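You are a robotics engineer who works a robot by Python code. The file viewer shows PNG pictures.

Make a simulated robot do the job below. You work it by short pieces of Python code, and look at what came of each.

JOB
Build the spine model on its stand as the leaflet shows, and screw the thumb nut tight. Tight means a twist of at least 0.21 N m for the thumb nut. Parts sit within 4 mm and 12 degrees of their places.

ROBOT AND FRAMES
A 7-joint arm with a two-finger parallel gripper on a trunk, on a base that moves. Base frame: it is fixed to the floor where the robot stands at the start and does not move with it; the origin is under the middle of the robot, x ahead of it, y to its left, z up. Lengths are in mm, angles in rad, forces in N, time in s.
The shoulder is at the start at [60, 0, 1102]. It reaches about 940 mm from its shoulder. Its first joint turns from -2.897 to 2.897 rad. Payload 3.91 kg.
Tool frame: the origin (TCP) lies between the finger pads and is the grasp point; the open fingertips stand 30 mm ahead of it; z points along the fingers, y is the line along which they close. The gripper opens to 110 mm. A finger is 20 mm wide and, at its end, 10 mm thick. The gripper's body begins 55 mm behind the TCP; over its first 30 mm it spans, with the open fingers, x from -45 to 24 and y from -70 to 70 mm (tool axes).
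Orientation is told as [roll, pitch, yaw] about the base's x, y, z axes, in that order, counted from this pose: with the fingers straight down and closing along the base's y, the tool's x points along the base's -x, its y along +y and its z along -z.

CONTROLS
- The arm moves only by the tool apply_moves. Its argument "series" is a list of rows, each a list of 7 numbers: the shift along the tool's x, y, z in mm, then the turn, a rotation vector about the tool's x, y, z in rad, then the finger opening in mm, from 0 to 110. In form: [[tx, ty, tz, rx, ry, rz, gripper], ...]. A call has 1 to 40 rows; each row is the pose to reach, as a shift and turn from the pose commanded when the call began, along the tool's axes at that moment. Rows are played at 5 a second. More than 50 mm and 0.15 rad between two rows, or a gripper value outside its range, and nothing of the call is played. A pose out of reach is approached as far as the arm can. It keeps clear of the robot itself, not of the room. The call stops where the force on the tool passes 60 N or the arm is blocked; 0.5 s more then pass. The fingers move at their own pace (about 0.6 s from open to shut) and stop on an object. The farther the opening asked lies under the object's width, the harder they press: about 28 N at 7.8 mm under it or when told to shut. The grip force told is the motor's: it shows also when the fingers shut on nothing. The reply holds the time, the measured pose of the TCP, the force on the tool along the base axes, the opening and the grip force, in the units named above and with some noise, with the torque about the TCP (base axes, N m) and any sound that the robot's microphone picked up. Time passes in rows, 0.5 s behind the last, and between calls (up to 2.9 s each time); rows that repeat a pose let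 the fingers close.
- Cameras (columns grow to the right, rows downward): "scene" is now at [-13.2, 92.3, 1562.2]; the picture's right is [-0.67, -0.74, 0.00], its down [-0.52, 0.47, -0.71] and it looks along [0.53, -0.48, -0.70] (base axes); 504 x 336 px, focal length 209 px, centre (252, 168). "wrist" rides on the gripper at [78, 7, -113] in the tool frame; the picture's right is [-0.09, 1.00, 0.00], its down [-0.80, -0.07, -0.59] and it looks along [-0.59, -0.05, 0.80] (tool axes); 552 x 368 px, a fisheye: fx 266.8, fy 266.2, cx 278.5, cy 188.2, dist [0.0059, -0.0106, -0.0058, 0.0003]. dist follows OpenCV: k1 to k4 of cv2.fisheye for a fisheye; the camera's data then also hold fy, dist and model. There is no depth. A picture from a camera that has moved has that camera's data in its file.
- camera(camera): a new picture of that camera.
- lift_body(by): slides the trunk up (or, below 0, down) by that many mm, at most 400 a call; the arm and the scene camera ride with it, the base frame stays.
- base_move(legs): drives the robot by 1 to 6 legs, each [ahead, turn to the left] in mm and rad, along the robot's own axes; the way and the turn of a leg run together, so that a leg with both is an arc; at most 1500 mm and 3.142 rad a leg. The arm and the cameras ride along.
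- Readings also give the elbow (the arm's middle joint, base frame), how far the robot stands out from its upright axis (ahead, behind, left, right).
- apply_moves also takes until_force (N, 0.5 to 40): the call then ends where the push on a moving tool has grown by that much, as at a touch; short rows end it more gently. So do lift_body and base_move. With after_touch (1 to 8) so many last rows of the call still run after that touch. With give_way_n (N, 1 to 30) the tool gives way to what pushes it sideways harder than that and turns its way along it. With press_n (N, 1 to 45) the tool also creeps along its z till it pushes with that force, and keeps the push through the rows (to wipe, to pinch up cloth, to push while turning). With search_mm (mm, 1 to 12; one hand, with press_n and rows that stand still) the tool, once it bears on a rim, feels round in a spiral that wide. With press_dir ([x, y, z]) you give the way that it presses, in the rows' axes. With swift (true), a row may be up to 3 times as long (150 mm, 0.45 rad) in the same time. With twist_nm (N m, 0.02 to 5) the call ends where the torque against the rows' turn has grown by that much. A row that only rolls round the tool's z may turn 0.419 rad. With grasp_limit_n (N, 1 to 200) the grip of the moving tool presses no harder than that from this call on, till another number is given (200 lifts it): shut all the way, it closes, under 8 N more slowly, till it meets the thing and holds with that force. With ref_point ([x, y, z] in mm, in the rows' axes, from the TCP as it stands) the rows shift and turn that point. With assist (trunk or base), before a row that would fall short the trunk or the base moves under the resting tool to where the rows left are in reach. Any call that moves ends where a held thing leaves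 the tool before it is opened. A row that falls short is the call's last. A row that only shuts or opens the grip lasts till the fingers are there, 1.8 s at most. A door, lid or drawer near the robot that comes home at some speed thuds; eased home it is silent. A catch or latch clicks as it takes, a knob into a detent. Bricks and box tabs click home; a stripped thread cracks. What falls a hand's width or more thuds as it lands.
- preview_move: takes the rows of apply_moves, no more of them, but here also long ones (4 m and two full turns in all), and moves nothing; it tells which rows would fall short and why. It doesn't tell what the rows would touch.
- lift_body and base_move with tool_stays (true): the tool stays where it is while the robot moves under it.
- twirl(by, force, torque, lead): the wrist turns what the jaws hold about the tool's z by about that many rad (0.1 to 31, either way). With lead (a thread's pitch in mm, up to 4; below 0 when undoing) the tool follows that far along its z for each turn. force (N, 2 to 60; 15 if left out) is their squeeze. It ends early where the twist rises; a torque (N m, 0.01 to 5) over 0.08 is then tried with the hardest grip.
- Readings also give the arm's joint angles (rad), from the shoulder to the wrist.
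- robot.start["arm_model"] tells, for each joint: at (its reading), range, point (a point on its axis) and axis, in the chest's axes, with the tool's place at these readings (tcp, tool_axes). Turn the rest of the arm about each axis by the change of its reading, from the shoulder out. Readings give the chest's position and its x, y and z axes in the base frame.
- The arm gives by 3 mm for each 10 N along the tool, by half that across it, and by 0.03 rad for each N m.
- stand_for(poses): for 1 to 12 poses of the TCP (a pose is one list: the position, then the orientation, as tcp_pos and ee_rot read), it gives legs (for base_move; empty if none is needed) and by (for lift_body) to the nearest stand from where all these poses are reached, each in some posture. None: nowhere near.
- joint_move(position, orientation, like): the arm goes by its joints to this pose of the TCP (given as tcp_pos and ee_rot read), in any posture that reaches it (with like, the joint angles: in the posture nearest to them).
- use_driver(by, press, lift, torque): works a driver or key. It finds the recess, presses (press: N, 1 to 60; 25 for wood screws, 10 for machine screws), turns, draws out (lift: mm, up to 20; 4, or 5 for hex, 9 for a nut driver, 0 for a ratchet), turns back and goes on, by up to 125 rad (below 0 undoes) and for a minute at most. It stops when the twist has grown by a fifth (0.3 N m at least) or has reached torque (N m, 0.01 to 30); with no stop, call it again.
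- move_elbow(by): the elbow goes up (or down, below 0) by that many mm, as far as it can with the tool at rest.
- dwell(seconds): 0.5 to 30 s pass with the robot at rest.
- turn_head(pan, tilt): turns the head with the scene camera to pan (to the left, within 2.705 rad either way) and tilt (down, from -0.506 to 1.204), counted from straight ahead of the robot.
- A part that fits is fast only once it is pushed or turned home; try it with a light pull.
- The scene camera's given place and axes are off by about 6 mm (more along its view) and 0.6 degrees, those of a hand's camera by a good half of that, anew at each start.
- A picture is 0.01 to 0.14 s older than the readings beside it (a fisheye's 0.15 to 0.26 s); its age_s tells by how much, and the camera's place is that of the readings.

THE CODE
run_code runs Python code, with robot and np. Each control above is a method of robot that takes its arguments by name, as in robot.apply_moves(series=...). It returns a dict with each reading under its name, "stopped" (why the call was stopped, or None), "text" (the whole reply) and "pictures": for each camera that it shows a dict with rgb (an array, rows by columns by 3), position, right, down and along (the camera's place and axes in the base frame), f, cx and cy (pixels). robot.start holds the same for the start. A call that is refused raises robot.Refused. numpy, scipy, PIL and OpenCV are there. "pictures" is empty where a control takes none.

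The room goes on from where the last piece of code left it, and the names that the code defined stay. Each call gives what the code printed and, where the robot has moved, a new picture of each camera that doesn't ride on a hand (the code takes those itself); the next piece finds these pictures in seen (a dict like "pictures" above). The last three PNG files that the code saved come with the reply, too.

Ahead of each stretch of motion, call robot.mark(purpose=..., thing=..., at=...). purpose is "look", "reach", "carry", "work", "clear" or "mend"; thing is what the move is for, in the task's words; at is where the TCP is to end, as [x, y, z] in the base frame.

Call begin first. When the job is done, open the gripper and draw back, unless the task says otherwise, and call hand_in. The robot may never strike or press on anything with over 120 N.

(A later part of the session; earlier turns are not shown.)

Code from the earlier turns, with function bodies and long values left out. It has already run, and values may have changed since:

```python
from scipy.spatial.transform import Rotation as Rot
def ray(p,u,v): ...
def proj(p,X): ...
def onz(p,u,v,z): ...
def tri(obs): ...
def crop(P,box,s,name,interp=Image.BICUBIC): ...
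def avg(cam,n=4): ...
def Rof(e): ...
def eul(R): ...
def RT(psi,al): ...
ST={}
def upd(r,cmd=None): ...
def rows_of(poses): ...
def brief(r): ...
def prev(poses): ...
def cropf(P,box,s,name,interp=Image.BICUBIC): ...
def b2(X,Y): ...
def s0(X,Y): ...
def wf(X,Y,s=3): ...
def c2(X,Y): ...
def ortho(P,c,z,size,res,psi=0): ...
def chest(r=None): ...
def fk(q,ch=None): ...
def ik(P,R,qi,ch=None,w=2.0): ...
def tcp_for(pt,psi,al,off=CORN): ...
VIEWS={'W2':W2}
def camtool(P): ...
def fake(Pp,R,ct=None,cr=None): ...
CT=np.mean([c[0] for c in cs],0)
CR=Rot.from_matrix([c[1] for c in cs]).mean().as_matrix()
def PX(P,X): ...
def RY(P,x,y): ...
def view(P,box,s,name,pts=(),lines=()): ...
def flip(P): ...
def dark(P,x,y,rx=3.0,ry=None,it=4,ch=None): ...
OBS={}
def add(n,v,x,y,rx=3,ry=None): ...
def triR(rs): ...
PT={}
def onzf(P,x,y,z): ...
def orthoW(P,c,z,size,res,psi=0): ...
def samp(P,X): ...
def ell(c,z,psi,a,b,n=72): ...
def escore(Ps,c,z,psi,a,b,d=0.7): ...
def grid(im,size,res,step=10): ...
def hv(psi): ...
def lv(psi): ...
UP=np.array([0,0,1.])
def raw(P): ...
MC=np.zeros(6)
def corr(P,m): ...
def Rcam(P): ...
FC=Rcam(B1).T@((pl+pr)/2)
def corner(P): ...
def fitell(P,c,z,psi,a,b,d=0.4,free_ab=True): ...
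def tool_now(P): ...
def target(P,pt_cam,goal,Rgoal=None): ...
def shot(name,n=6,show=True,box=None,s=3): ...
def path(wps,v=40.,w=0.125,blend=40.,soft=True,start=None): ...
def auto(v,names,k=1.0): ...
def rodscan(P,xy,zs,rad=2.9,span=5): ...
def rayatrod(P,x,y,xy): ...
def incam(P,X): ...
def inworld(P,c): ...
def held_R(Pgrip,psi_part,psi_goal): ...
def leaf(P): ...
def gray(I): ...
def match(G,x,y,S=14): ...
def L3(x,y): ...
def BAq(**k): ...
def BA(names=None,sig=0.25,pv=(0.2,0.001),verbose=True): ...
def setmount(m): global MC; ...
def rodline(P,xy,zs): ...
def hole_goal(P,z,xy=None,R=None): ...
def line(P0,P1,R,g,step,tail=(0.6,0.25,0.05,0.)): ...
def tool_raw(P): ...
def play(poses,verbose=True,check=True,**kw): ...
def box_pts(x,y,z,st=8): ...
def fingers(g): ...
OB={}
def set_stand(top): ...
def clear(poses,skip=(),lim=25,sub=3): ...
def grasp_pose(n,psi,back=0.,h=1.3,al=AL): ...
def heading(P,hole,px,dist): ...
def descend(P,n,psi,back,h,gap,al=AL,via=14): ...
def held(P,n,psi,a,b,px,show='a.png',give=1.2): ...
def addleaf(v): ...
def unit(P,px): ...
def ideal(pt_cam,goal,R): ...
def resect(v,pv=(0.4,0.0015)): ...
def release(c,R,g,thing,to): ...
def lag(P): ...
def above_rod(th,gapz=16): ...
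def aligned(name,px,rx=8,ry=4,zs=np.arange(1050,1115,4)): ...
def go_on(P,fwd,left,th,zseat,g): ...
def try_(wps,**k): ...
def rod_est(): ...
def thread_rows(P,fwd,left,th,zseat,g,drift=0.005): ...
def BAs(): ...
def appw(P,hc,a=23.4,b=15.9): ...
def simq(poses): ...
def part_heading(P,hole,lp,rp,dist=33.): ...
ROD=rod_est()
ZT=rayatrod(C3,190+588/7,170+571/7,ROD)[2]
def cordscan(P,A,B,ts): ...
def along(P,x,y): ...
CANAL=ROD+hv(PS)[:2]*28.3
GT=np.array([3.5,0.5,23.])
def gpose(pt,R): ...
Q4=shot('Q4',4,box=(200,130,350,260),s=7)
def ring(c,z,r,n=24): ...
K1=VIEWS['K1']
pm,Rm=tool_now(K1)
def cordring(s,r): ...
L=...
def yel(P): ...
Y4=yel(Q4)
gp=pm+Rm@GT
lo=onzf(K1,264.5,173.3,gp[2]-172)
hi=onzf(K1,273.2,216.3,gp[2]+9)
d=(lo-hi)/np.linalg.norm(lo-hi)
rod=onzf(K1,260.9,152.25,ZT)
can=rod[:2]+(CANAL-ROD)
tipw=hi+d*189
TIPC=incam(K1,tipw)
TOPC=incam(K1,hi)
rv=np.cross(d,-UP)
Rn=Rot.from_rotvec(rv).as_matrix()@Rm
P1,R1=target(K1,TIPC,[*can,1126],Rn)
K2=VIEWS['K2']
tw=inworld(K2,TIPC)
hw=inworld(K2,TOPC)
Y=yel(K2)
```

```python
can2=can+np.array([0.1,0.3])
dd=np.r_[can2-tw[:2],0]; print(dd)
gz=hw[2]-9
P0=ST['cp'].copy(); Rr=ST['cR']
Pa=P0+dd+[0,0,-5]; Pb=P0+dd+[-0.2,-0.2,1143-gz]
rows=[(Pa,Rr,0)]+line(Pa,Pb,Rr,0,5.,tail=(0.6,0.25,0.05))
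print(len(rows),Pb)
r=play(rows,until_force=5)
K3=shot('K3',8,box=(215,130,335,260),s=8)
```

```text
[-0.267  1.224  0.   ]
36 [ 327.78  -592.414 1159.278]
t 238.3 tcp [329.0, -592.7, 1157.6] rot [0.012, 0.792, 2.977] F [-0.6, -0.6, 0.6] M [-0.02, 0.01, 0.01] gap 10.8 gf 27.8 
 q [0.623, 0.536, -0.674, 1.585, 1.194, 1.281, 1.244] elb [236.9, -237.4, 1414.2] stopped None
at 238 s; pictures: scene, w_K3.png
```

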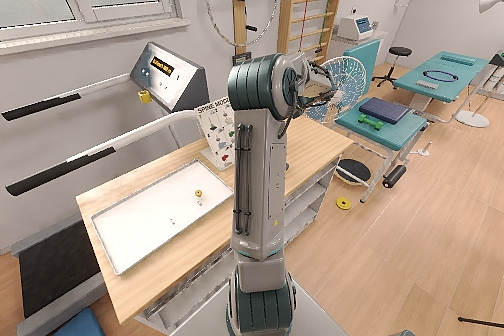

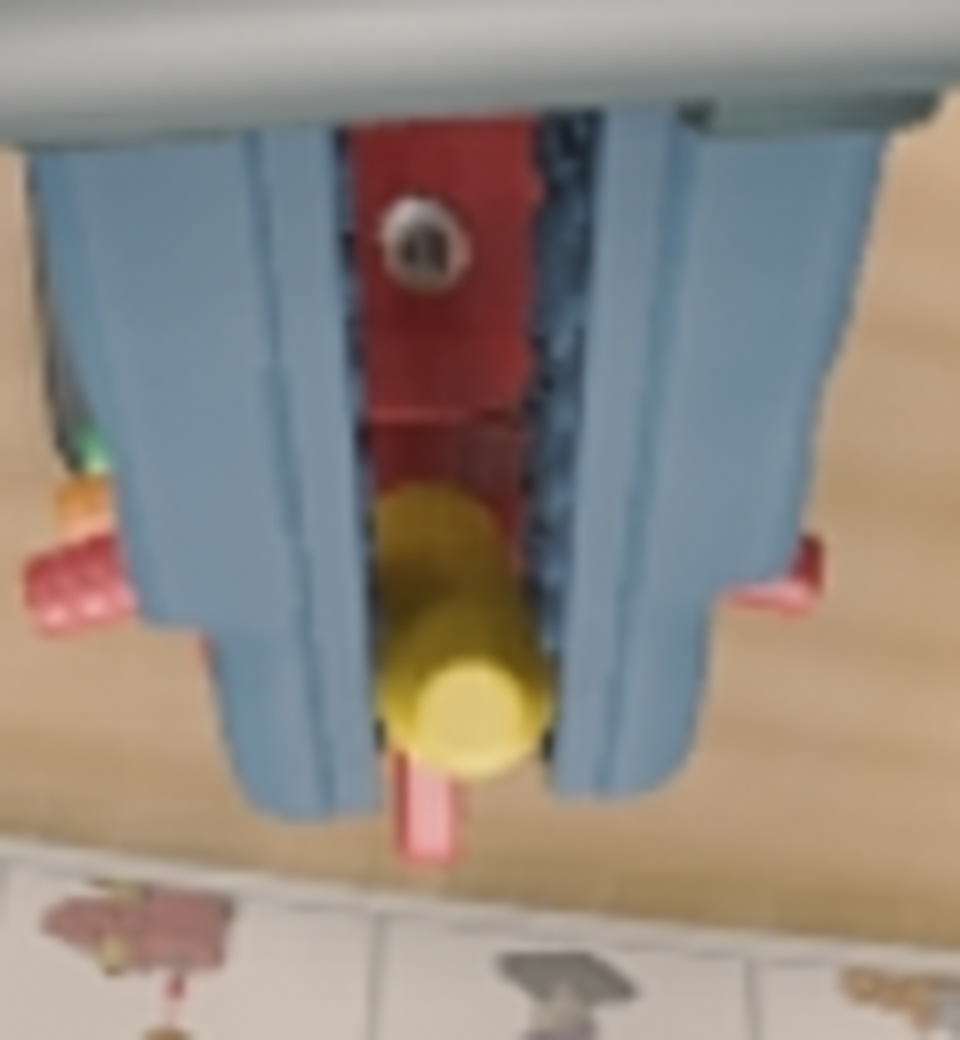

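```python
Pc,Rc_=ST['cp'].copy(),ST['cR'].copy()
r=release(Pc,Rc_,34,'spinal cord',Pc-Rc_[:,2]*80)
print(r['text'].split('head pan')[-1]); brief(r)
K4=shot('K4',12,box=(215,130,335,260),s=8)
```

```text
, tilt: [-0.738, 0.782]
t 238.8 tcp [329.0, -592.9, 1157.5] rot [0.012, 0.792, 2.977] F [0.3, -0.2, -0.1] M [-0.02, 0.02, 0.03] gap 33.7 gf 0.2 
 q [0.625, 0.538, -0.674, 1.585, 1.194, 1.283, 1.244] elb [236.9, -237.4, 1414.2] stopped None
at 239 s; pictures: scene, w_K4.png
```

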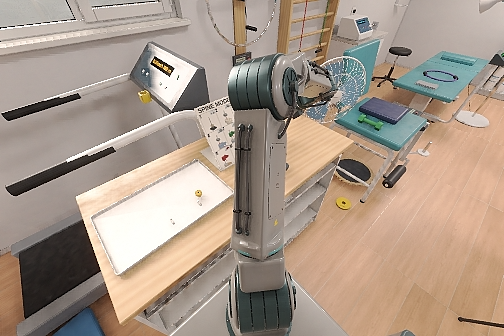

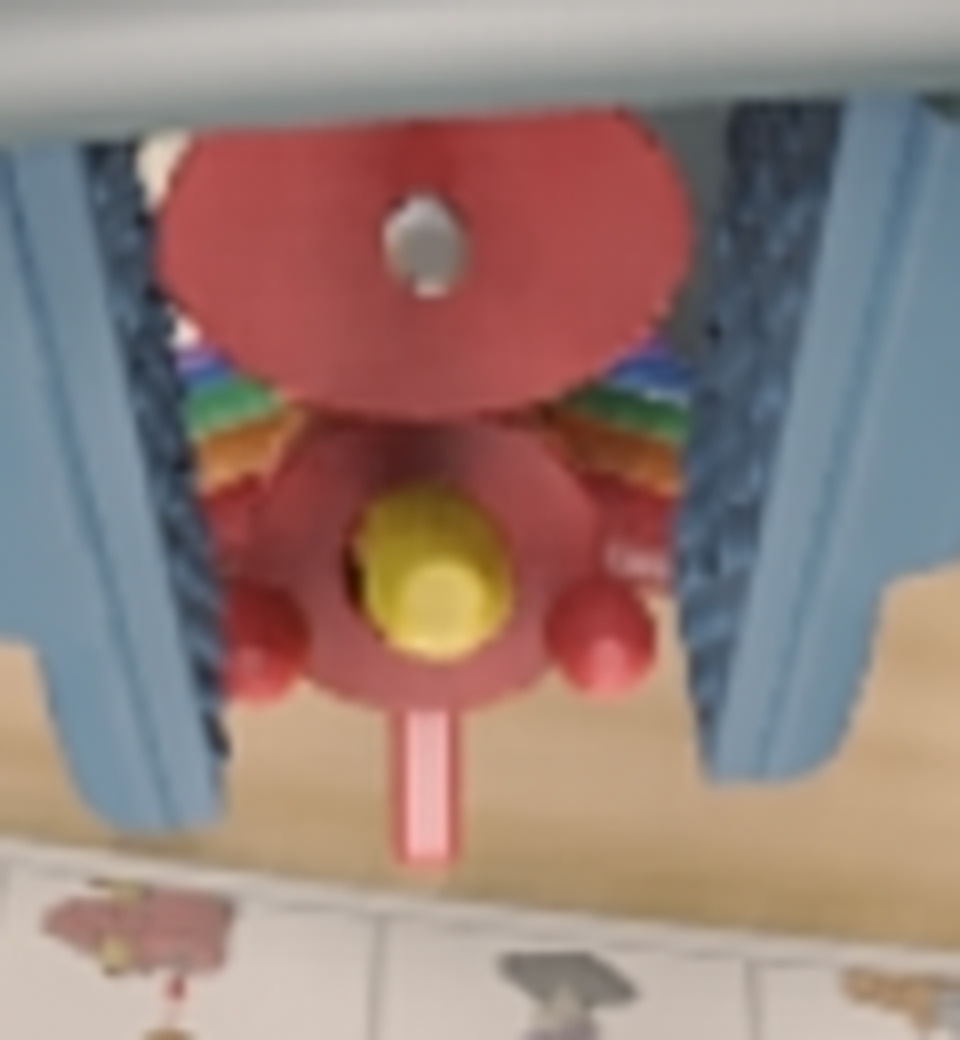

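```python
addleaf('K4'); resect('K4',pv=(1.2,0.004)); K4=VIEWS['K4']
print('rod tip',onzf(K4,268.3,161.3,ZT))
for z in (1126,1130,1134,1138): print(z,onzf(K4,269.6,204.6,z))
pm,Rm=tool_now(K4); print('grip z',(pm+Rm@GT), inworld(K4,TOPC))
print([ (j['range']) for j in robot.start['arm_model']['joints']] if 'joints' in robot.start['arm_model'] else robot.start['arm_model'])
print(PT['nut'], OBS.get('nut'))
```

```text
K4 67
K4 dv [ 0.18  0.54 -0.25] [ 0.07 -0.09 -0.04]
rod tip [ 316.099 -591.882 1136.454]
1126 [ 344.164 -597.396 1126.   ]
1130 [ 343.146 -597.326 1130.   ]
1134 [ 342.128 -597.255 1134.   ]
1138 [ 341.11  -597.185 1138.   ]
grip z [ 344.653 -596.764 1142.238] [ 344.663 -596.597 1151.237]
{'at': [1.24267, 0.15272, -0.16371, 1.90939, 0.0281, 1.08176, -1.41773], 'range': [[-2.86234, 2.86234], [-1.46608, 2.05949], [-2.56563, 2.56563], [0.03491, 2.56563], [-2.86234, 2.86234], [-2.00713, 2.00713], [-3.00197, 3.00197]], 'point': [[60.0, 0.0, -159.9], [60.0, 0.1, 0.1], [65.6, -16.4, 112.7], [84.7, -91.5, 370.0], [103.6, -206.6, 350.7], [135.6, -414.2, 238.9], [135.6, -414.2, 168.9]], 'axis': [[0.0, -0.0001, -1.0], [0.9466, 0.3223, 0.0], [0.0491, -0.144, 0.9884], [0.9859, 0.1656, -0.0248], [0.1347, -0.8724, -0.4699], [0.9883, 0.1526, 0.0], [0.0, 0.0001, -1.0]], 'slides': [False, False, False, False, False, False, False], 'tcp': [135.6, -414.2, 33.9], 'tool_axes': [[-1.0, -0.0002, 0.0], [-0.0002, 1.0, 0.0001], [0.0, 0.0001, -1.0]]}
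[ 540.374 -311.233  886.205] {'A1': array([147.62 , 307.465]), 'A2': array([244.636, 279.46 ]), 'B1': array([254.   , 194.333]), 'C1': array([233.814, 274.018]), 'C2': array([154.305, 305.178]), 'E1': array([162., 260.]), 'G1': array([ 56.667, 225.333]), 'M1': array([318.333, 160.667])}
at 239 s; pictures: none, as the robot has not moved
```

```python
ROD2=np.array([316.1,-591.8]); NUT=PT['nut'].copy()
print(ST['q'])
for psi in (170,200,230,260,290,320,350):
    R=RT(np.radians(psi),0)
    q=ST['q'].copy()
    wps=[(Pc+[0,0,40],Rc_,34),(np.r_[NUT[:2],990],R,40)]
    for P_,R_,g in path(wps): q,e=ik(P_,R_,q)
    print('nut',psi,q.round(2),round(e,2))
qn=None
for psi in (170,140,110,80,50,20,-10,-40):
    R=RT(np.radians(psi),0)
    q=ST['q'].copy()
    for P_,R_,g in path([(np.r_[ROD2,1190],RT(np.radians(170),0),34),(np.r_[ROD2,1190],RT(np.radians((170+psi)/2),0),34),(np.r_[ROD2,1190],R,34)]): q,e=ik(P_,R_,q)
    print('rod',psi,q.round(2),round(e,2))
```

```text
[ 0.625  0.538 -0.674  1.585  1.194  1.283  1.244]
nut 170 [-0.22  0.56 -0.56  1.87  0.4   0.82  2.39] 0.0
nut 200 [-0.22  0.56 -0.56  1.87  0.39  0.82  1.87] 0.0
nut 230 [-0.21  0.56 -0.55  1.87  0.39  0.82  1.34] 0.0
nut 260 [-0.21  0.56 -0.55  1.87  0.39  0.82  0.82] 0.0
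nut 290 [-0.21  0.56 -0.55  1.87  0.39  0.82  0.3 ] 0.0
nut 320 [-0.21  0.56 -0.55  1.87  0.39  0.82 -0.22] 0.0
nut 350 [-0.21  0.56 -0.55  1.87  0.39  0.82 -0.75] 0.0
rod 170 [ 0.49  0.62 -0.68  1.17  0.38  1.47  1.82] 0.0
rod 140 [ 0.49  0.62 -0.68  1.17  0.38  1.47  2.34] 0.0
rod 110 [ 0.49  0.62 -0.69  1.17  0.38  1.47  2.86] 0.0
rod 80 [ 0.25  1.08 -1.68  1.17  1.15  1.85  3.  ] 0.0
rod 50 [ 0.22  1.35 -2.06  1.5   1.39  2.01  3.  ] 92.96
rod 20 [ 0.21  1.41 -2.14  1.76  1.35  2.01  3.  ] 203.74
rod -10 [ 0.25  1.46 -2.21  1.99  1.26  2.01  3.  ] 314.84
rod -40 [ 0.34  1.5  -2.32  2.21  1.11  2.01  3.  ] 421.57
at 239 s; pictures: none, as the robot has not moved
```

```python
OB['cordtop']=[can[0],can[1],6,1131]
PSN=np.radians(300); RN=RT(PSN,0)
Ph=np.r_[NUT[:2],950]
def slerp(Ra,Rb,s): return Rot.from_rotvec(Rot.from_matrix(Rb@Ra.T).as_rotvec()*s).as_matrix()@Ra
wps=[(Pc+[-3,3,45],Rc_,34),(np.array([385,-500,1215.]),RT(np.radians(205),-0.5),36),(np.array([500,-365,1110.]),RT(np.radians(265),-0.15),40),(Ph+[0,0,55],RN,40),(Ph,RN,40)]
pp=try_(wps,v=42,w=0.135)
for P,R,g in pp: print(np.round(P),np.round(eul(R),2))
```

```text
25
close: {('fing', 'stack'): (17.9, 0), ('fing', 'arches'): (9.8, 0), ('fing', 'cordtop'): (17.5, 0)}
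every row is in reach
[ 326. -591. 1180.] [0.01 0.79 2.98]
[ 331. -581. 1202.] [0.02 0.77 3.04]
[ 341. -565. 1207.] [ 0.03  0.71 -3.13]
[ 353. -547. 1209.] [ 0.03  0.66 -3.01]
[ 365. -530. 1211.] [ 0.03  0.6  -2.89]
[ 377. -512. 1213.] [ 0.01  0.54 -2.78]
[ 389. -495. 1209.] [ 0.01  0.49 -2.66]
[ 403. -479. 1199.] [ 0.03  0.45 -2.53]
[ 417. -463. 1186.] [ 0.04  0.41 -2.4 ]
[ 430. -447. 1173.] [ 0.05  0.36 -2.27]
[ 444. -430. 1161.] [ 0.05  0.32 -2.15]
[ 458. -414. 1148.] [ 0.05  0.28 -2.03]
[ 472. -398. 1136.] [ 0.04  0.23 -1.91]
[ 486. -382. 1123.] [ 0.02  0.19 -1.78]
[ 498. -367. 1108.] [ 0.01  0.15 -1.66]
[ 508. -354. 1089.] [ 0.01  0.12 -1.53]
[ 517. -343. 1067.] [ 0.01  0.09 -1.41]
[ 525. -332. 1045.] [ 0.01  0.06 -1.28]
[ 533. -321. 1023.] [ 0.01  0.03 -1.15]
[ 539. -313.  994.] [ 0.    0.   -1.07]
[ 540. -311.  969.] [ 0.    0.   -1.05]
[ 540. -311.  954.] [ 0.    0.   -1.05]
[ 540. -311.  950.] [ 0.    0.   -1.05]
[ 540. -311.  950.] [ 0.    0.   -1.05]
[ 540. -311.  950.] [ 0.    0.   -1.05]
at 239 s; pictures: scene
```

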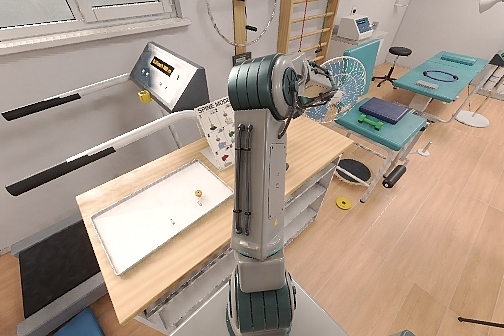

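```python
robot.mark(purpose='clear',thing='spinal cord',at=np.round(pp[1][0]).tolist())
robot.mark(purpose='reach',thing='thumb nut',at=np.round(np.r_[NUT[:2],907]).tolist())
r=play(pp)
N1=shot('N1',12,show=False)
view(N1,(100,100,452,368),4,'N1f.png')
c=PX(N1,NUT); print(c)
x0,y0=int(c[0])-35,int(c[1])-35
view(N1,(x0,y0,x0+70,y0+70),14,'N1z.png',lines=[PX(N1,ring(NUT,NUT[2],13.3))]); print(x0,y0)
S=avg('scene',8); crop(S,(240,100,310,195),10,'sN1.png')
```

```text
t 243.9 tcp [541.7, -313.4, 948.6] rot [0.002, 0.003, -1.052] F [0.2, 0.4, 0.3] M [-0.04, -0.02, 0.01] gap 39.8 gf 0.1 
 q [-0.007, 0.595, -0.286, 1.881, 0.251, 0.703, 0.244] elb [360.5, -136.4, 1398.0] stopped None
[274.201 241.873]
239 206
at 244 s; pictures: scene, N1f.png, N1z.png, sN1.png
```

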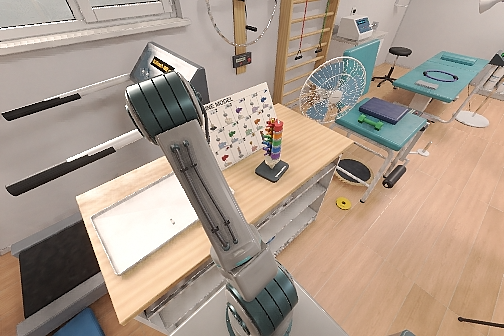

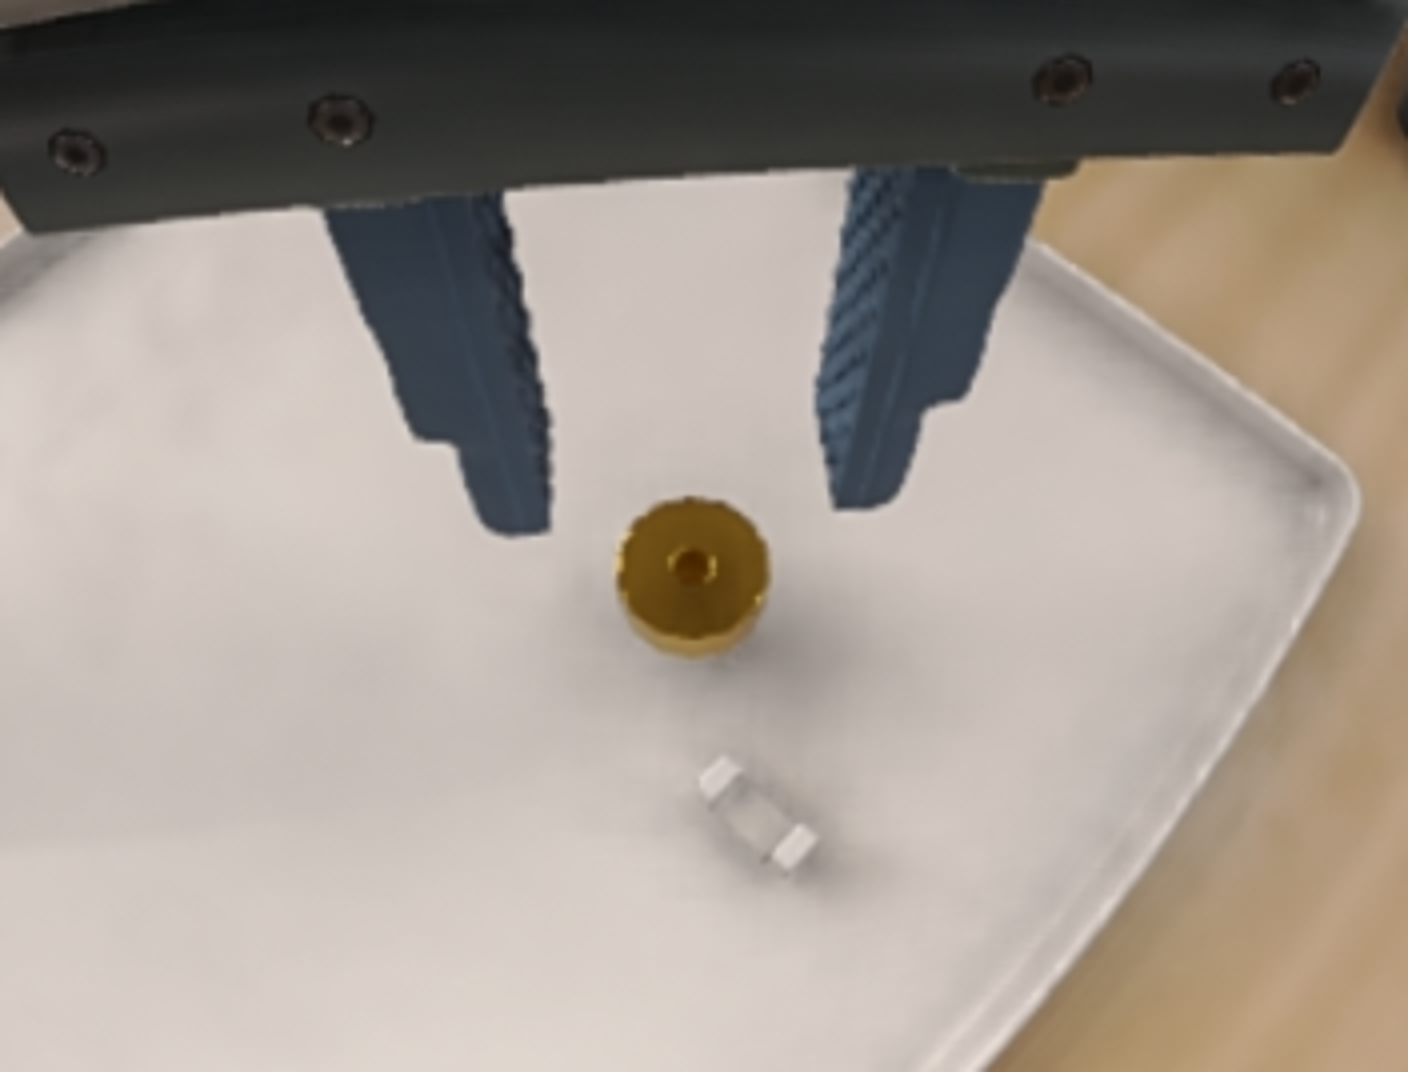

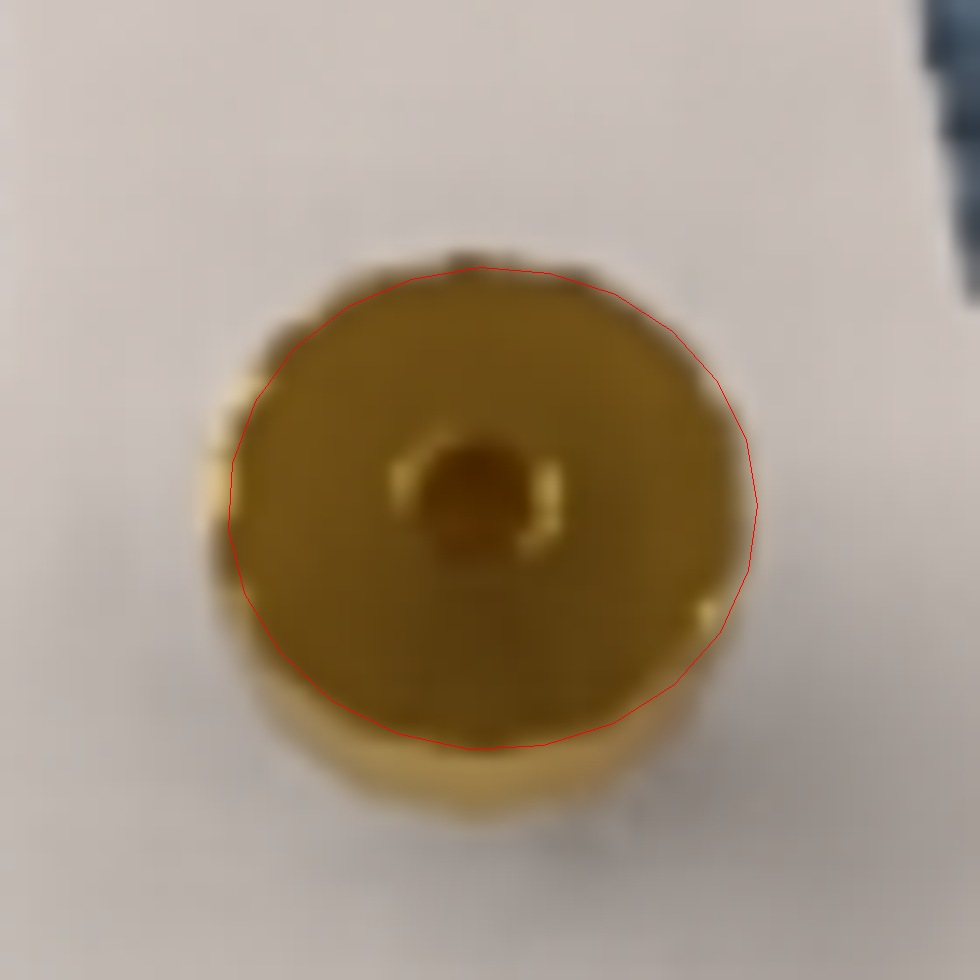

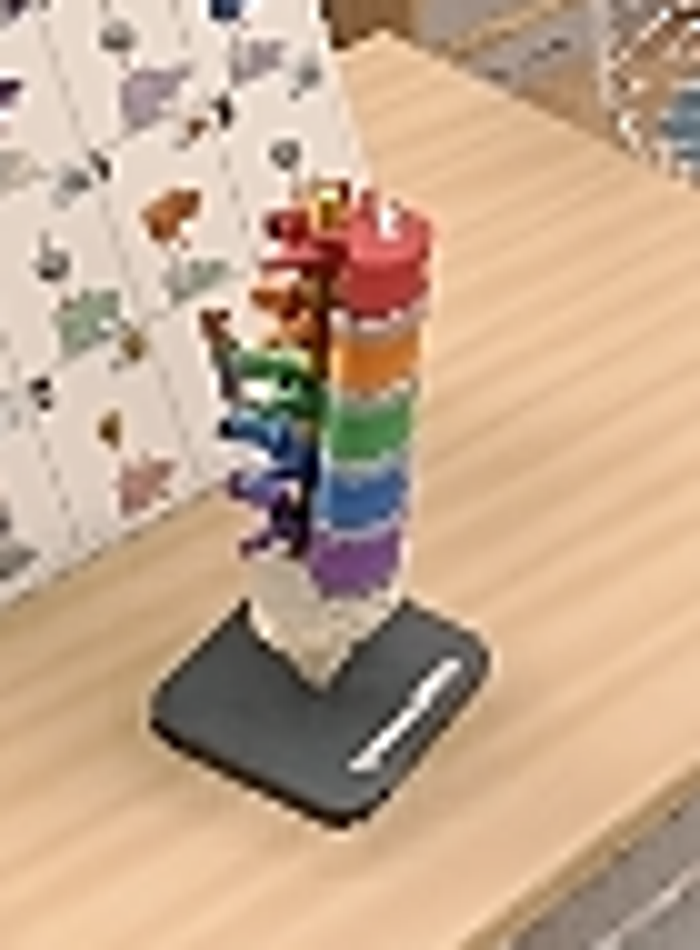

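```python
print('MC',MC[:3].round(2),np.degrees(MC[3:]).round(2),'CT',CT, 'FC',CT+CR@FC)
print(N1.keys())
pm,Rm=tool_now(N1); print('reported tcp in cam-derived tool frame',Rm.T@(ST['p']-pm),np.degrees(Rot.from_matrix(Rm.T@ST['R']).as_rotvec()))
nut=onzf(N1,273.15,241.9,NUT[2]); print(nut, Rm.T@(nut-pm), ST['R'].T@(nut-ST['p']))
def Tpx(P,pts): 
    pm,Rm=tool_now(P); return PX(P,pm+np.array(pts,float)@Rm.T)
Ls=[]
for s in(-1,1):
    y=0.5+s*19.9
    Ls.append(Tpx(N1,[[12,y,-30],[12,y,0],[12,y,30],[-8,y,30],[-8,y,0],[-8,y,-30]]))
view(N1,(170,135,370,245),6,'N1g.png',lines=Ls)
```

```text
MC [-0.42  0.99  1.18] [-0.17  0.02 -0.04] CT [  79.483    6.765 -111.821] FC [12.05  0.54 29.96]
dict_keys(['position', 'right', 'down', 'along', 'f', 'cx', 'cy', 'fy', 'dist', 'model', 'age_s', 'rgb', 'tcp', 'R', 'cp', 'cR', 'gap', 'q', 'raw'])
reported tcp in cam-derived tool frame [ 3.369 -0.517 -0.203] [-0.016  0.095  0.043]
[ 541.037 -310.907  886.205] [ 5.779  0.038 62.196] [ 2.307  0.535 62.403]
at 244 s; pictures: N1g.png
```

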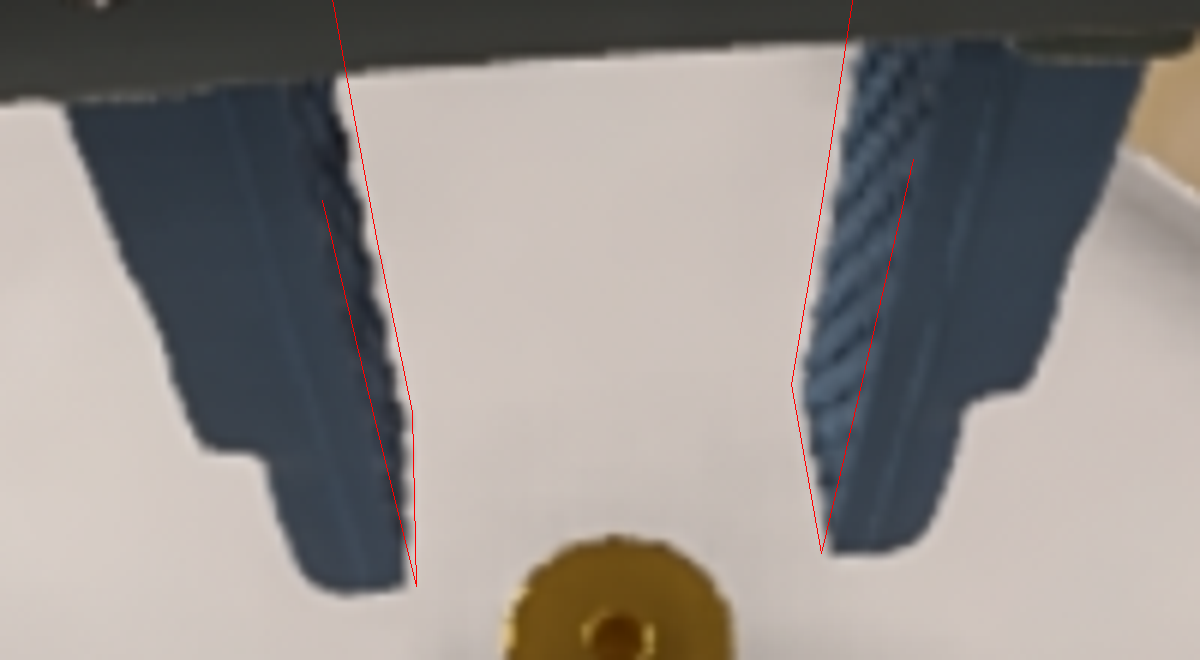

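```python
AXT=np.array([3.0,0.4,20.7])
NC=CR.T@(AXT-CT)
Pn,Rn_=target(N1,NC,nut,RN); print(Pn-ST['cp'],np.degrees(Rot.from_matrix(Rn_@ST['cR'].T).as_rotvec()))
# half of the present tracking error is expected to go away on the way down
Pn=Pn+0.3*np.r_[(ST['p']-ST['cp'])[:2],0]
r=play(path([(Pn+[0,0,20],Rn_,37),(Pn,Rn_,35)],v=18,blend=10))
N2=shot('N2',12,show=False)
pm,Rm=tool_now(N2); print(pm,ST['p']-ST['cp'])
cc=pm+Rm@AXT
print(PX(N2,cc))
view(N2,(225,165,320,255),10,'N2z.png',lines=[PX(N2,ring(cc,cc[2],13.5))],pts=[PX(N2,cc)])
```

```text
[ -1.631   2.363 -41.488] [-0.116  0.047  0.233]
t 245.4 tcp [540.8, -311.2, 909.0] rot [0.003, 0.002, -1.044] F [-0.7, -0.2, -0.5] M [0.0, 0.0, -0.01] gap 35.6 gf 0.2 
 q [0.016, 0.665, -0.255, 1.901, 0.278, 0.611, 0.215] elb [378.3, -149.9, 1381.6] stopped None
[ 540.903 -312.841  908.252] [ 1.66  -1.68   0.488]
[272.138 209.195]
at 245 s; pictures: scene, N2z.png
```

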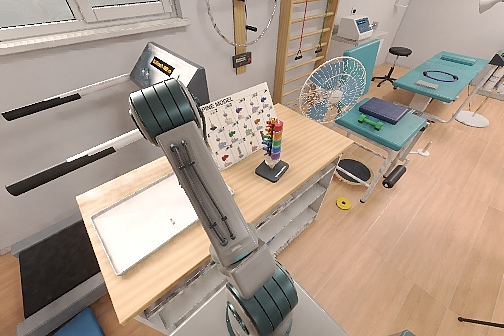

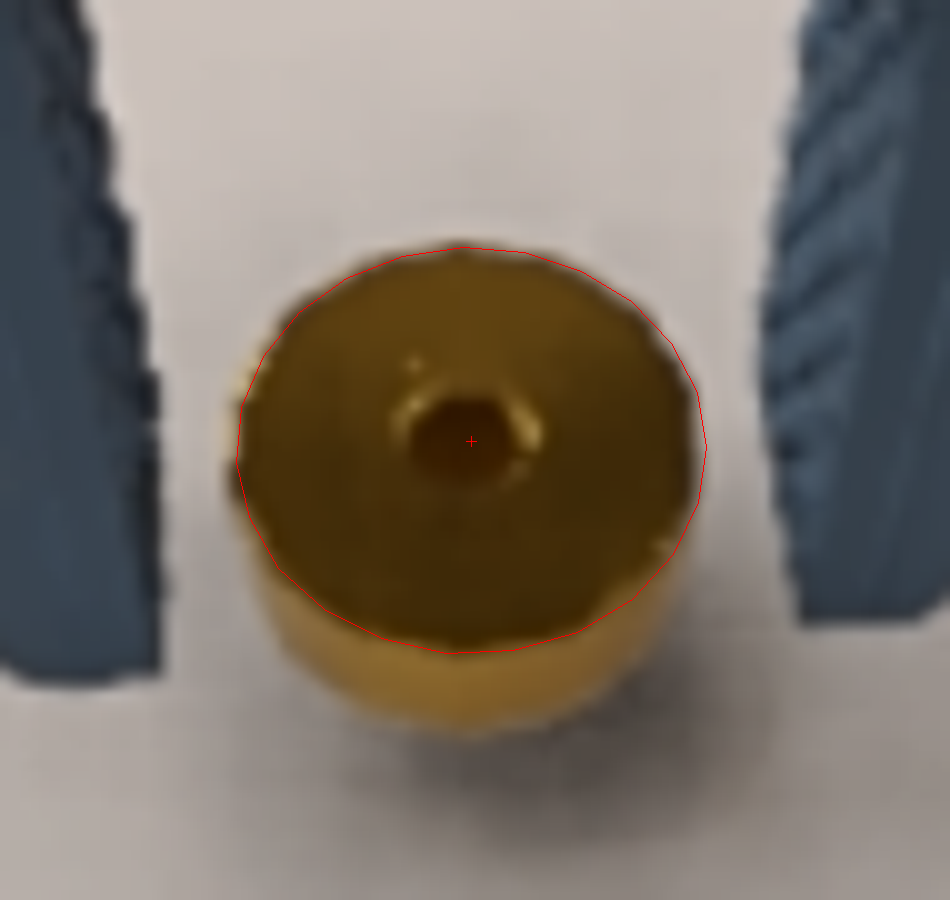

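```python
r=play([(Pn,Rn_,0)])
N3=shot('N3',12,show=False)
pm,Rm=tool_now(N3); cc=pm+Rm@AXT; print(pm)
view(N3,(225,165,320,255),10,'N3z.png',lines=[PX(N3,ring(cc,cc[2],13.5))],pts=[PX(N3,cc)])
OB.pop('nut',None)
PSR=np.radians(380); RR=RT(PSR,0)
Pr=np.r_[ROD2,1210]
wps=[(Pn+[0,0,70],Rn_,0),(np.array([410,-480,1215.]),RT(np.radians(355),0),0),(Pr+[8,12,18],RR,0),(Pr,RR,0)]
pp=try_(wps,v=42,w=0.125)
for P,R,g in pp: print(np.round(P),np.round(eul(R),2),round(np.linalg.norm(P[:2]-ROD2)))
```

```text
t 246.0 tcp [540.8, -311.2, 908.9] rot [0.003, 0.002, -1.044] F [0.4, 0.2, 0.9] M [-0.01, 0.03, 0.0] gap 26.6 gf 27.7 
 q [0.016, 0.665, -0.255, 1.901, 0.278, 0.611, 0.215] elb [378.3, -149.9, 1381.6] stopped None
[ 540.997 -312.842  908.251]
18
close: {('fing', 'floor'): (22.0, 0)}
every row is in reach
[ 539. -310.  929.] [-0.   -0.   -1.04] 360
[ 537. -313.  968.] [-0.   -0.   -1.02] 356
[ 526. -327. 1002.] [-0.   -0.   -0.95] 338
[ 510. -349. 1033.] [-0.   -0.   -0.82] 311
[ 493. -370. 1063.] [-0.  -0.  -0.7] 283
[ 477. -392. 1093.] [-0.   -0.   -0.58] 256
[ 460. -414. 1123.] [-0.   -0.   -0.46] 229
[ 443. -436. 1154.] [-0.   -0.   -0.33] 201
[ 427. -458. 1184.] [-0.   -0.   -0.21] 174
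[ 409. -481. 1208.] [-0.   -0.   -0.09] 144
[ 387. -507. 1219.] [0.   0.   0.03] 110
[ 363. -535. 1222.] [0.   0.   0.15] 73
[ 339. -563. 1225.] [0.   0.   0.27] 37
[ 323. -582. 1222.] [0.   0.   0.34] 13
[ 318. -589. 1214.] [0.   0.   0.35] 3
[ 316. -592. 1210.] [0.   0.   0.35] 0
[ 316. -592. 1210.] [0.   0.   0.35] 0
[ 316. -592. 1210.] [0.   0.   0.35] 0
at 246 s; pictures: scene, N3z.png
```

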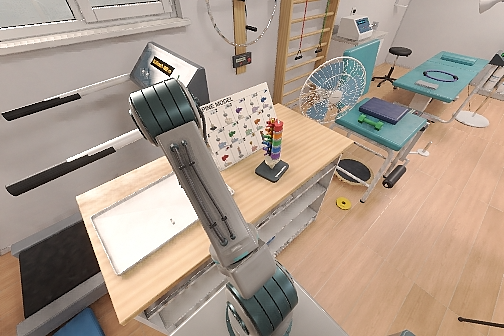

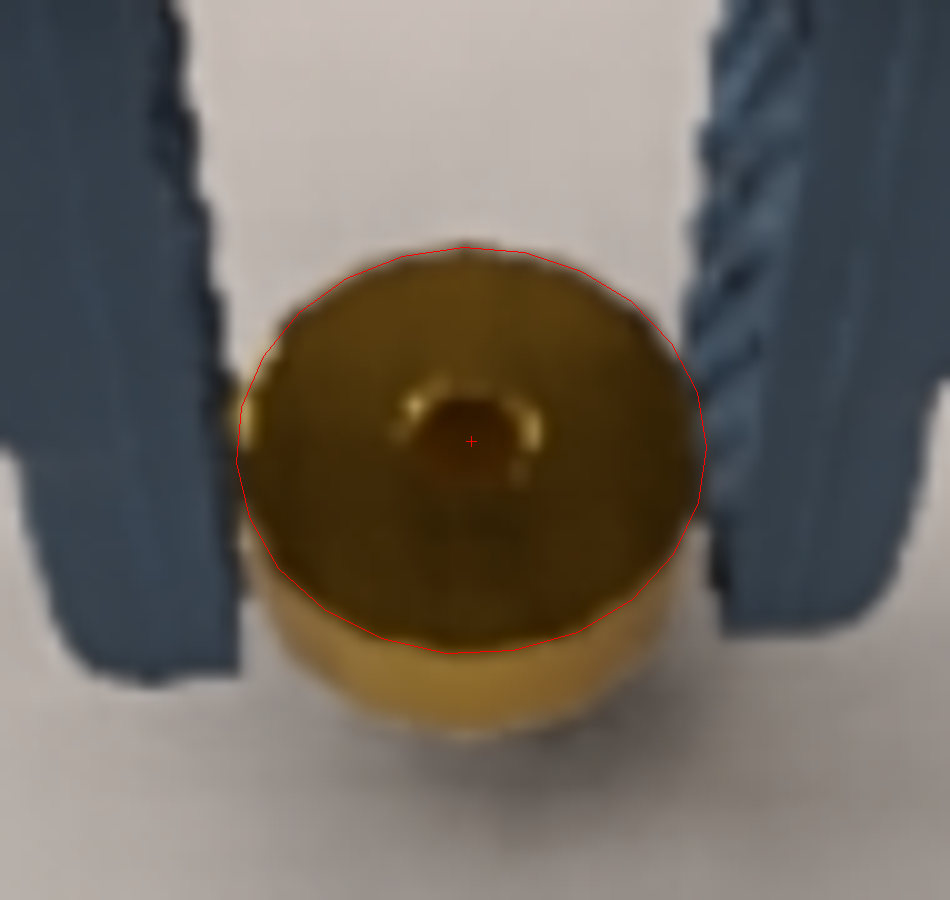

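```python
robot.mark(purpose='carry',thing='thumb nut',at=np.round(np.r_[ROD2,1179]).tolist())
r=play(pp)
T1=shot('T1',14,show=False); addleaf('T1'); resect('T1',pv=(1.2,0.004)); T1=VIEWS['T1']
pm,Rm=tool_now(T1); cc=pm+Rm@AXT; print(pm,cc,Rm[:,2],ST['R'][:,2])
print(PX(T1,np.r_[ROD2,ZT]),PX(T1,np.r_[ROD2,1121]))
view(T1,(225,175,320,285),9,'T1z.png',lines=[PX(T1,ring(cc,cc[2],13.5)),PX(T1,ring(ROD2,ZT,3)),PX(T1,ring(ROD2,1121,3))],pts=[PX(T1,cc)])
view(T1,(0,100,552,368),3,'T1f.png')
```

```text
t 249.8 tcp [318.0, -591.7, 1208.7] rot [0.003, 0.001, 0.342] F [-0.1, 0.2, -0.9] M [0.0, 0.01, 0.0] gap 26.6 gf 28.4 
 q [0.77, 0.555, -0.188, 1.11, 0.099, 1.487, -1.662] elb [228.0, -251.5, 1408.3] stopped None
T1 54
T1 dv [ 0.26 -0.52  0.34] [-0.06  0.02 -0.11]
[ 318.475 -592.129 1207.873] [ 315.609 -592.68  1187.157] [ 0.004  0.004 -1.   ] [-0.002  0.002 -1.   ]
[271.535 242.835] [271.683 250.432]
at 250 s; pictures: scene, T1z.png, T1f.png
```

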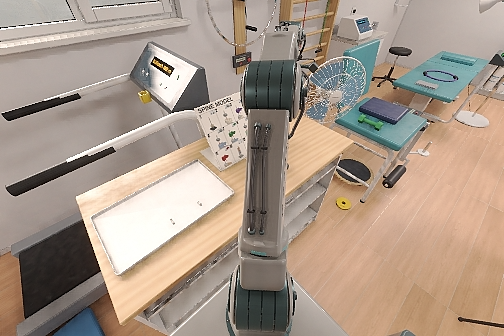

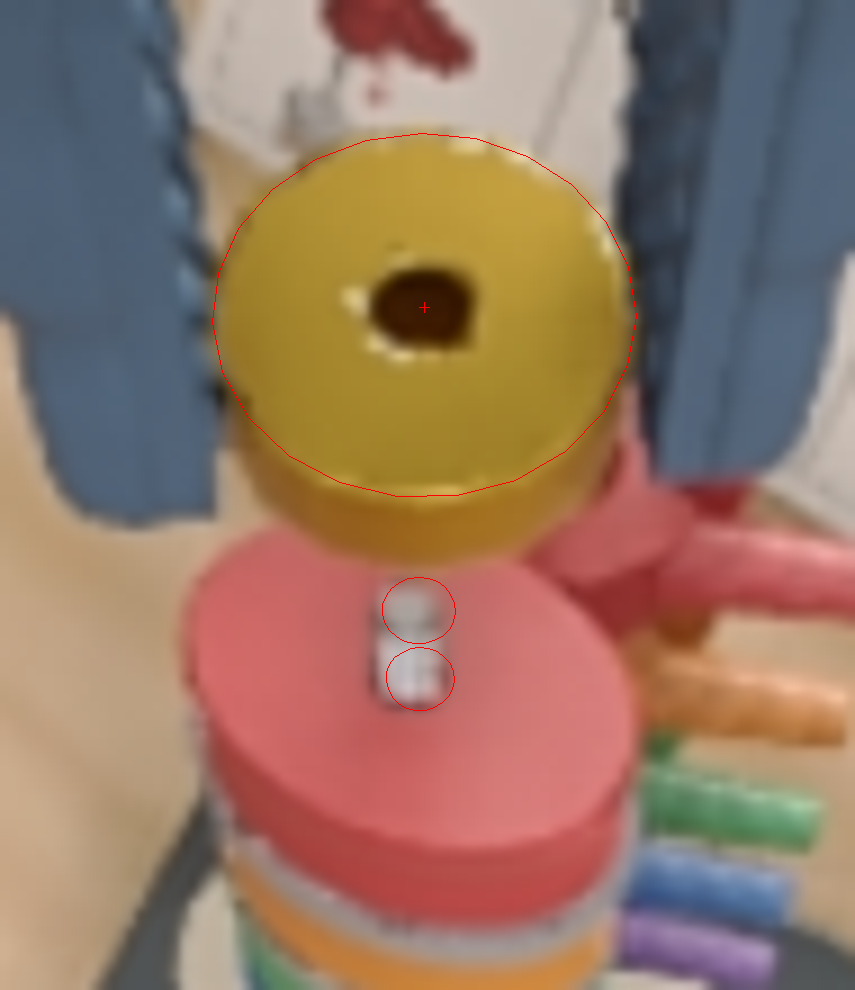

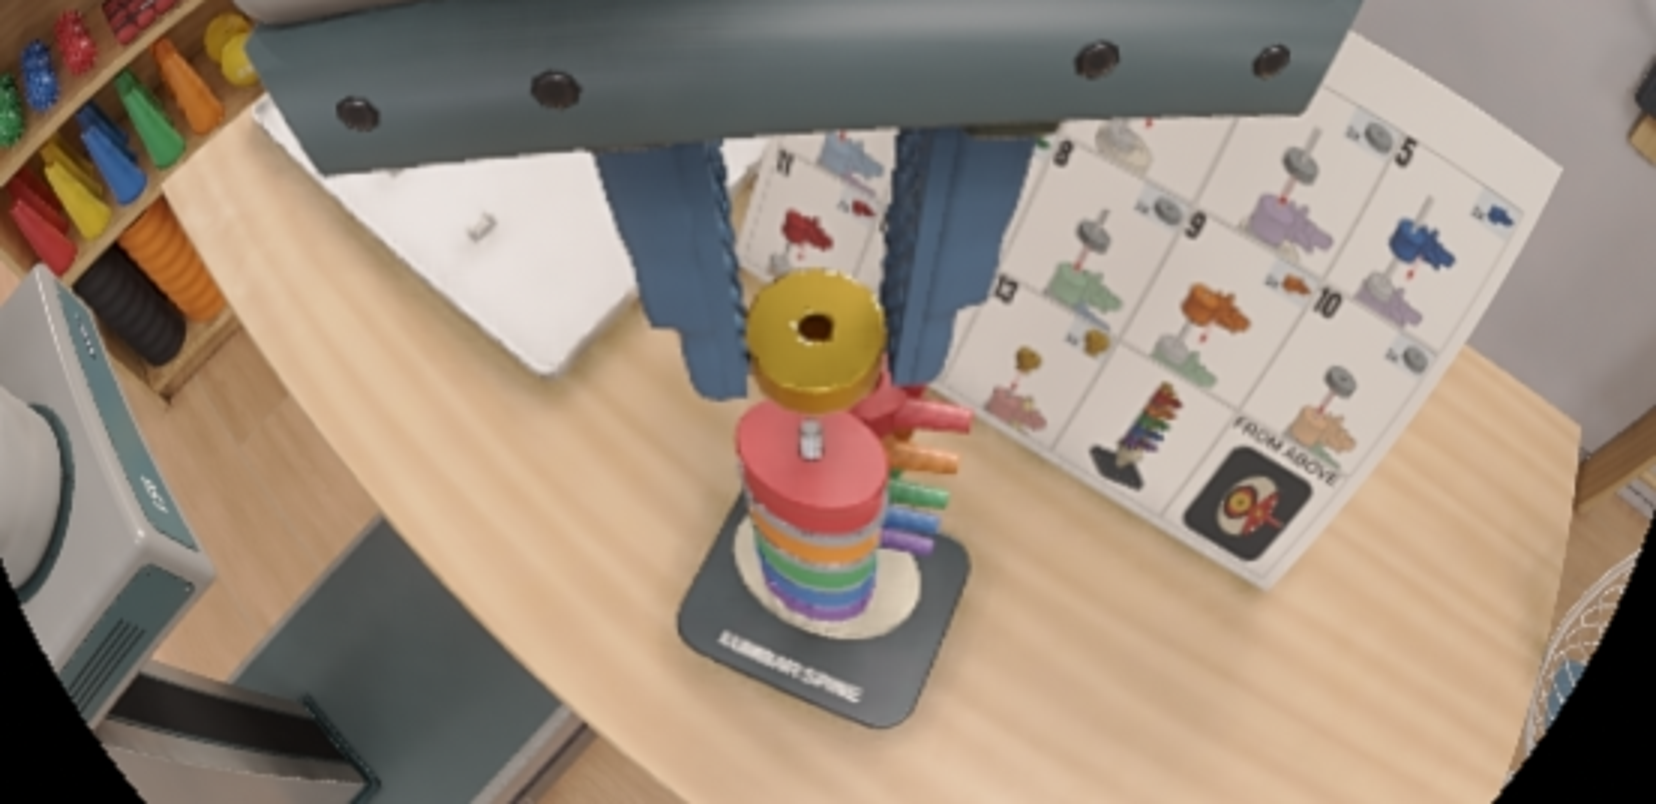

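```python
rt=onzf(T1,270.3,242.4,ZT); rb=onzf(T1,270.6,250.1,1121); print(rt,rb)
ntop=onzf(T1,271.85,209.05,cc[2]-0.7); NTC=incam(T1,ntop); NBC=incam(T1,ntop+Rm[:,2]*22.5); print(ntop,inworld(T1,NBC),Rm.T@(ntop-pm))
ROD3=(rt[:2]+rb[:2])/2
P2,R2=target(T1,NBC,np.r_[ROD3,ZT+4.5],RR); print(P2-ST['cp'],np.degrees(Rot.from_matrix(R2@ST['cR'].T).as_rotvec()),ST['p']-ST['cp'])
r=play(path([(P2,R2,0)],v=14))
T2=shot('T2',14,show=False); addleaf('T2'); resect('T2',pv=(1.2,0.004)); T2=VIEWS['T2']
pm,Rm=tool_now(T2); print('nut bottom',inworld(T2,NBC),'rod',ROD3,Rm[:,2],ST['R'][:,2])
# red's top face as seen in both views
def edge_on_top(P,zc=1121):
    out=[]
    for a in np.radians(np.arange(110,300,6)):
        u=np.array([np.cos(a),np.sin(a),0]); s=np.arange(10,30,.05); X=np.r_[ROD3,zc]+s[:,None]*u
        I=samp(P,X[None])[0]; g=np.abs(np.gradient(I[:,1]+0.5*I[:,0])); out.append(s[np.argmax(np.convolve(g,np.ones(9),'same'))])
    return np.array(out)
print(edge_on_top(T1).round(1)); print(edge_on_top(T2).round(1))
view(T2,(225,175,320,285),9,'T2z.png',lines=[PX(T2,ring(inworld(T2,NTC),inworld(T2,NTC)[2],13.5)),PX(T2,ring(ROD3,1121,3))])
```

```text
[ 316.211 -590.827 1136.454] [ 316.159 -590.9   1121.   ]
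[ 316.057 -592.386 1186.457] [ 316.158 -592.291 1163.958] [ 2.483  0.523 21.403]
[  0.222   1.623 -23.016] [-0.243  0.257  0.218] [ 1.9  0.1 -1.3]
t 251.0 tcp [317.6, -590.9, 1186.2] rot [-0.004, 0.008, 0.351] F [-0.1, -0.2, 0.0] M [-0.02, 0.03, -0.02] gap 26.6 gf 28.3 
 q [0.761, 0.546, -0.187, 1.189, 0.091, 1.408, -1.669] elb [227.4, -251.7, 1407.7] stopped None
T2 51
T2 dv [-0.07 -0.87 -0.13] [-0.17 -0.04 -0.09]
nut bottom [ 316.301 -591.239 1141.927] rod [ 316.185 -590.863] [-0.    -0.008 -1.   ] [-0.006 -0.007 -1.   ]
[19.7 18.5 18.6 19.6 20.9 23.5 28.6 23.2 19.6 28.4 20.8 21.  21.6 15.3 23.7 16.2 16.4 17.  17.6 18.  25.2 27.6 26.9 24.5 20.6 20.4 23.9 20.  19.8 18.8 26.3 17.9]
[19.6 19.6 20.  20.5 20.6 20.  22.1 24.2 26.3 28.3 21.4 22.3 22.7 23.7 24.5 24.6 25.8 16.9 26.7 18.2 29.  24.7 20.2 20.3 20.6 23.5 24.3 19.6 19.2 19.2 25.8 17.8]
at 251 s; pictures: scene, T2z.png
```

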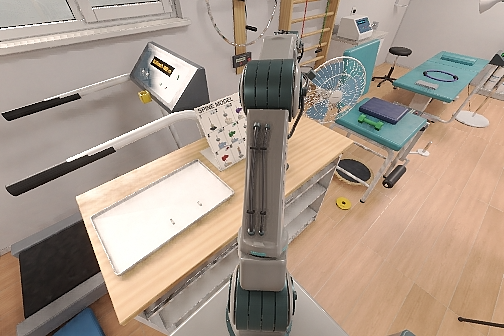

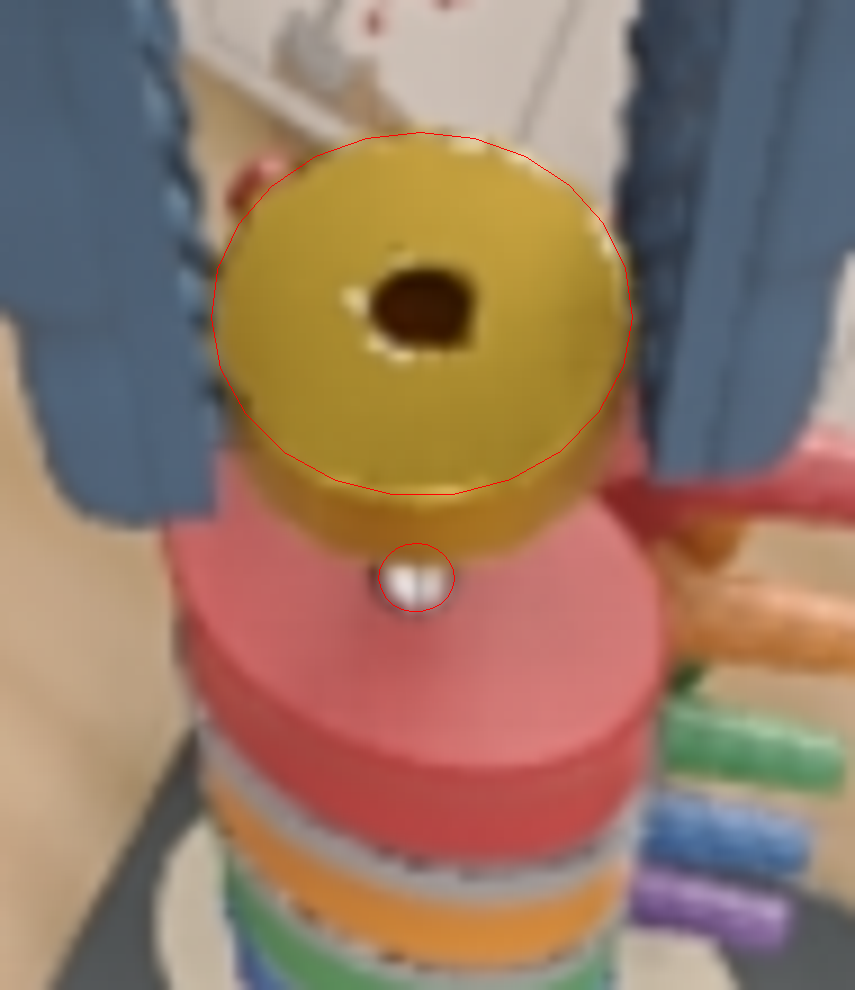

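```python
P0=ST['cp'].copy(); R0=ST['cR']; Pa=P0+[-0.1,0.4,-2]
rows=[(Pa,R0,0)]+[(Pa+[0,0,-1.0*k],R0,0) for k in range(1,18)]
r=play(rows,until_force=2.5)
print(r['text'])
T3=shot('T3',14,show=False); addleaf('T3'); resect('T3',pv=(1.2,0.004)); T3=VIEWS['T3']
pm,Rm=tool_now(T3); print('nut bottom',inworld(T3,NBC),'rod',ROD3,Rm[:,2],ST['R'][:,2])
view(T3,(225,175,320,285),9,'T3z.png',lines=[PX(T3,ring(inworld(T3,NTC),inworld(T3,NTC)[2],13.5)),PX(T3,ring(ROD3,1121,3))])
```

```text
t 254.7 tcp [316.3, -590.1, 1172.8] rot [-0.002, 0.008, 0.351] F [0.0, -0.3, 0.2] M [0.06, 0.02, -0.03] gap 26.6 gf 27.9 
 q [0.761, 0.552, -0.185, 1.223, 0.091, 1.37, -1.67] elb [225.5, -250.4, 1407.0] stopped stopped in row 16: the force on the tool changed by as much as was asked; the commanded pose now lies on the row's line, as far along as the tool got
, tilt: [-0.738, 0.782]
stopped in row 16: the force on the tool changed by as much as was asked; the commanded pose now lies on the row's line, as far along as the tool got
clock: 254.7
tcp_pos: [316.3, -590.1, 1172.8]
ee_rot: [-0.002, 0.008, 0.351]
contact_force: [0.0, -0.3, 0.2]
moment: [0.06, 0.02, -0.03]
finger_gap: 26.6
grasp_force: 27.9
joint angles: [0.761, 0.552, -0.185, 1.223, 0.091, 1.37, -1.67]
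elbow: [225.5, -250.4, 1407.0]
joints allow a turn about the tool's z of: [5.236, -1.571]
trunk travel left (down, up): [-548.0, 62.0]
robot x, y, heading: [82.5, -13.7, -0.379]
stands out: [488.0, 257.0, 258.0, 516.0]
chest position: [81.9, -16.9, 1102.5]
chest axes: [[0.928, -0.3726, 0.0], [0.3726, 0.928, 0.0001], [0.0, -0.0001, 1.0]]
head pan, tilt: [-0.738, 0.782]
stopped in row 16: the force on the tool changed by as much as was asked; the commanded pose now lies on the row's line, as far along as the tool got
T3 50
T3 dv [ 0.16 -0.95 -0.2 ] [-0.06 -0.05 -0.1 ]
nut bottom [ 315.924 -591.036 1126.828] rod [ 316.185 -590.863] [-0.001 -0.006 -1.   ] [-0.01 -0.01 -1.  ]
at 255 s; pictures: scene, T3z.png
```

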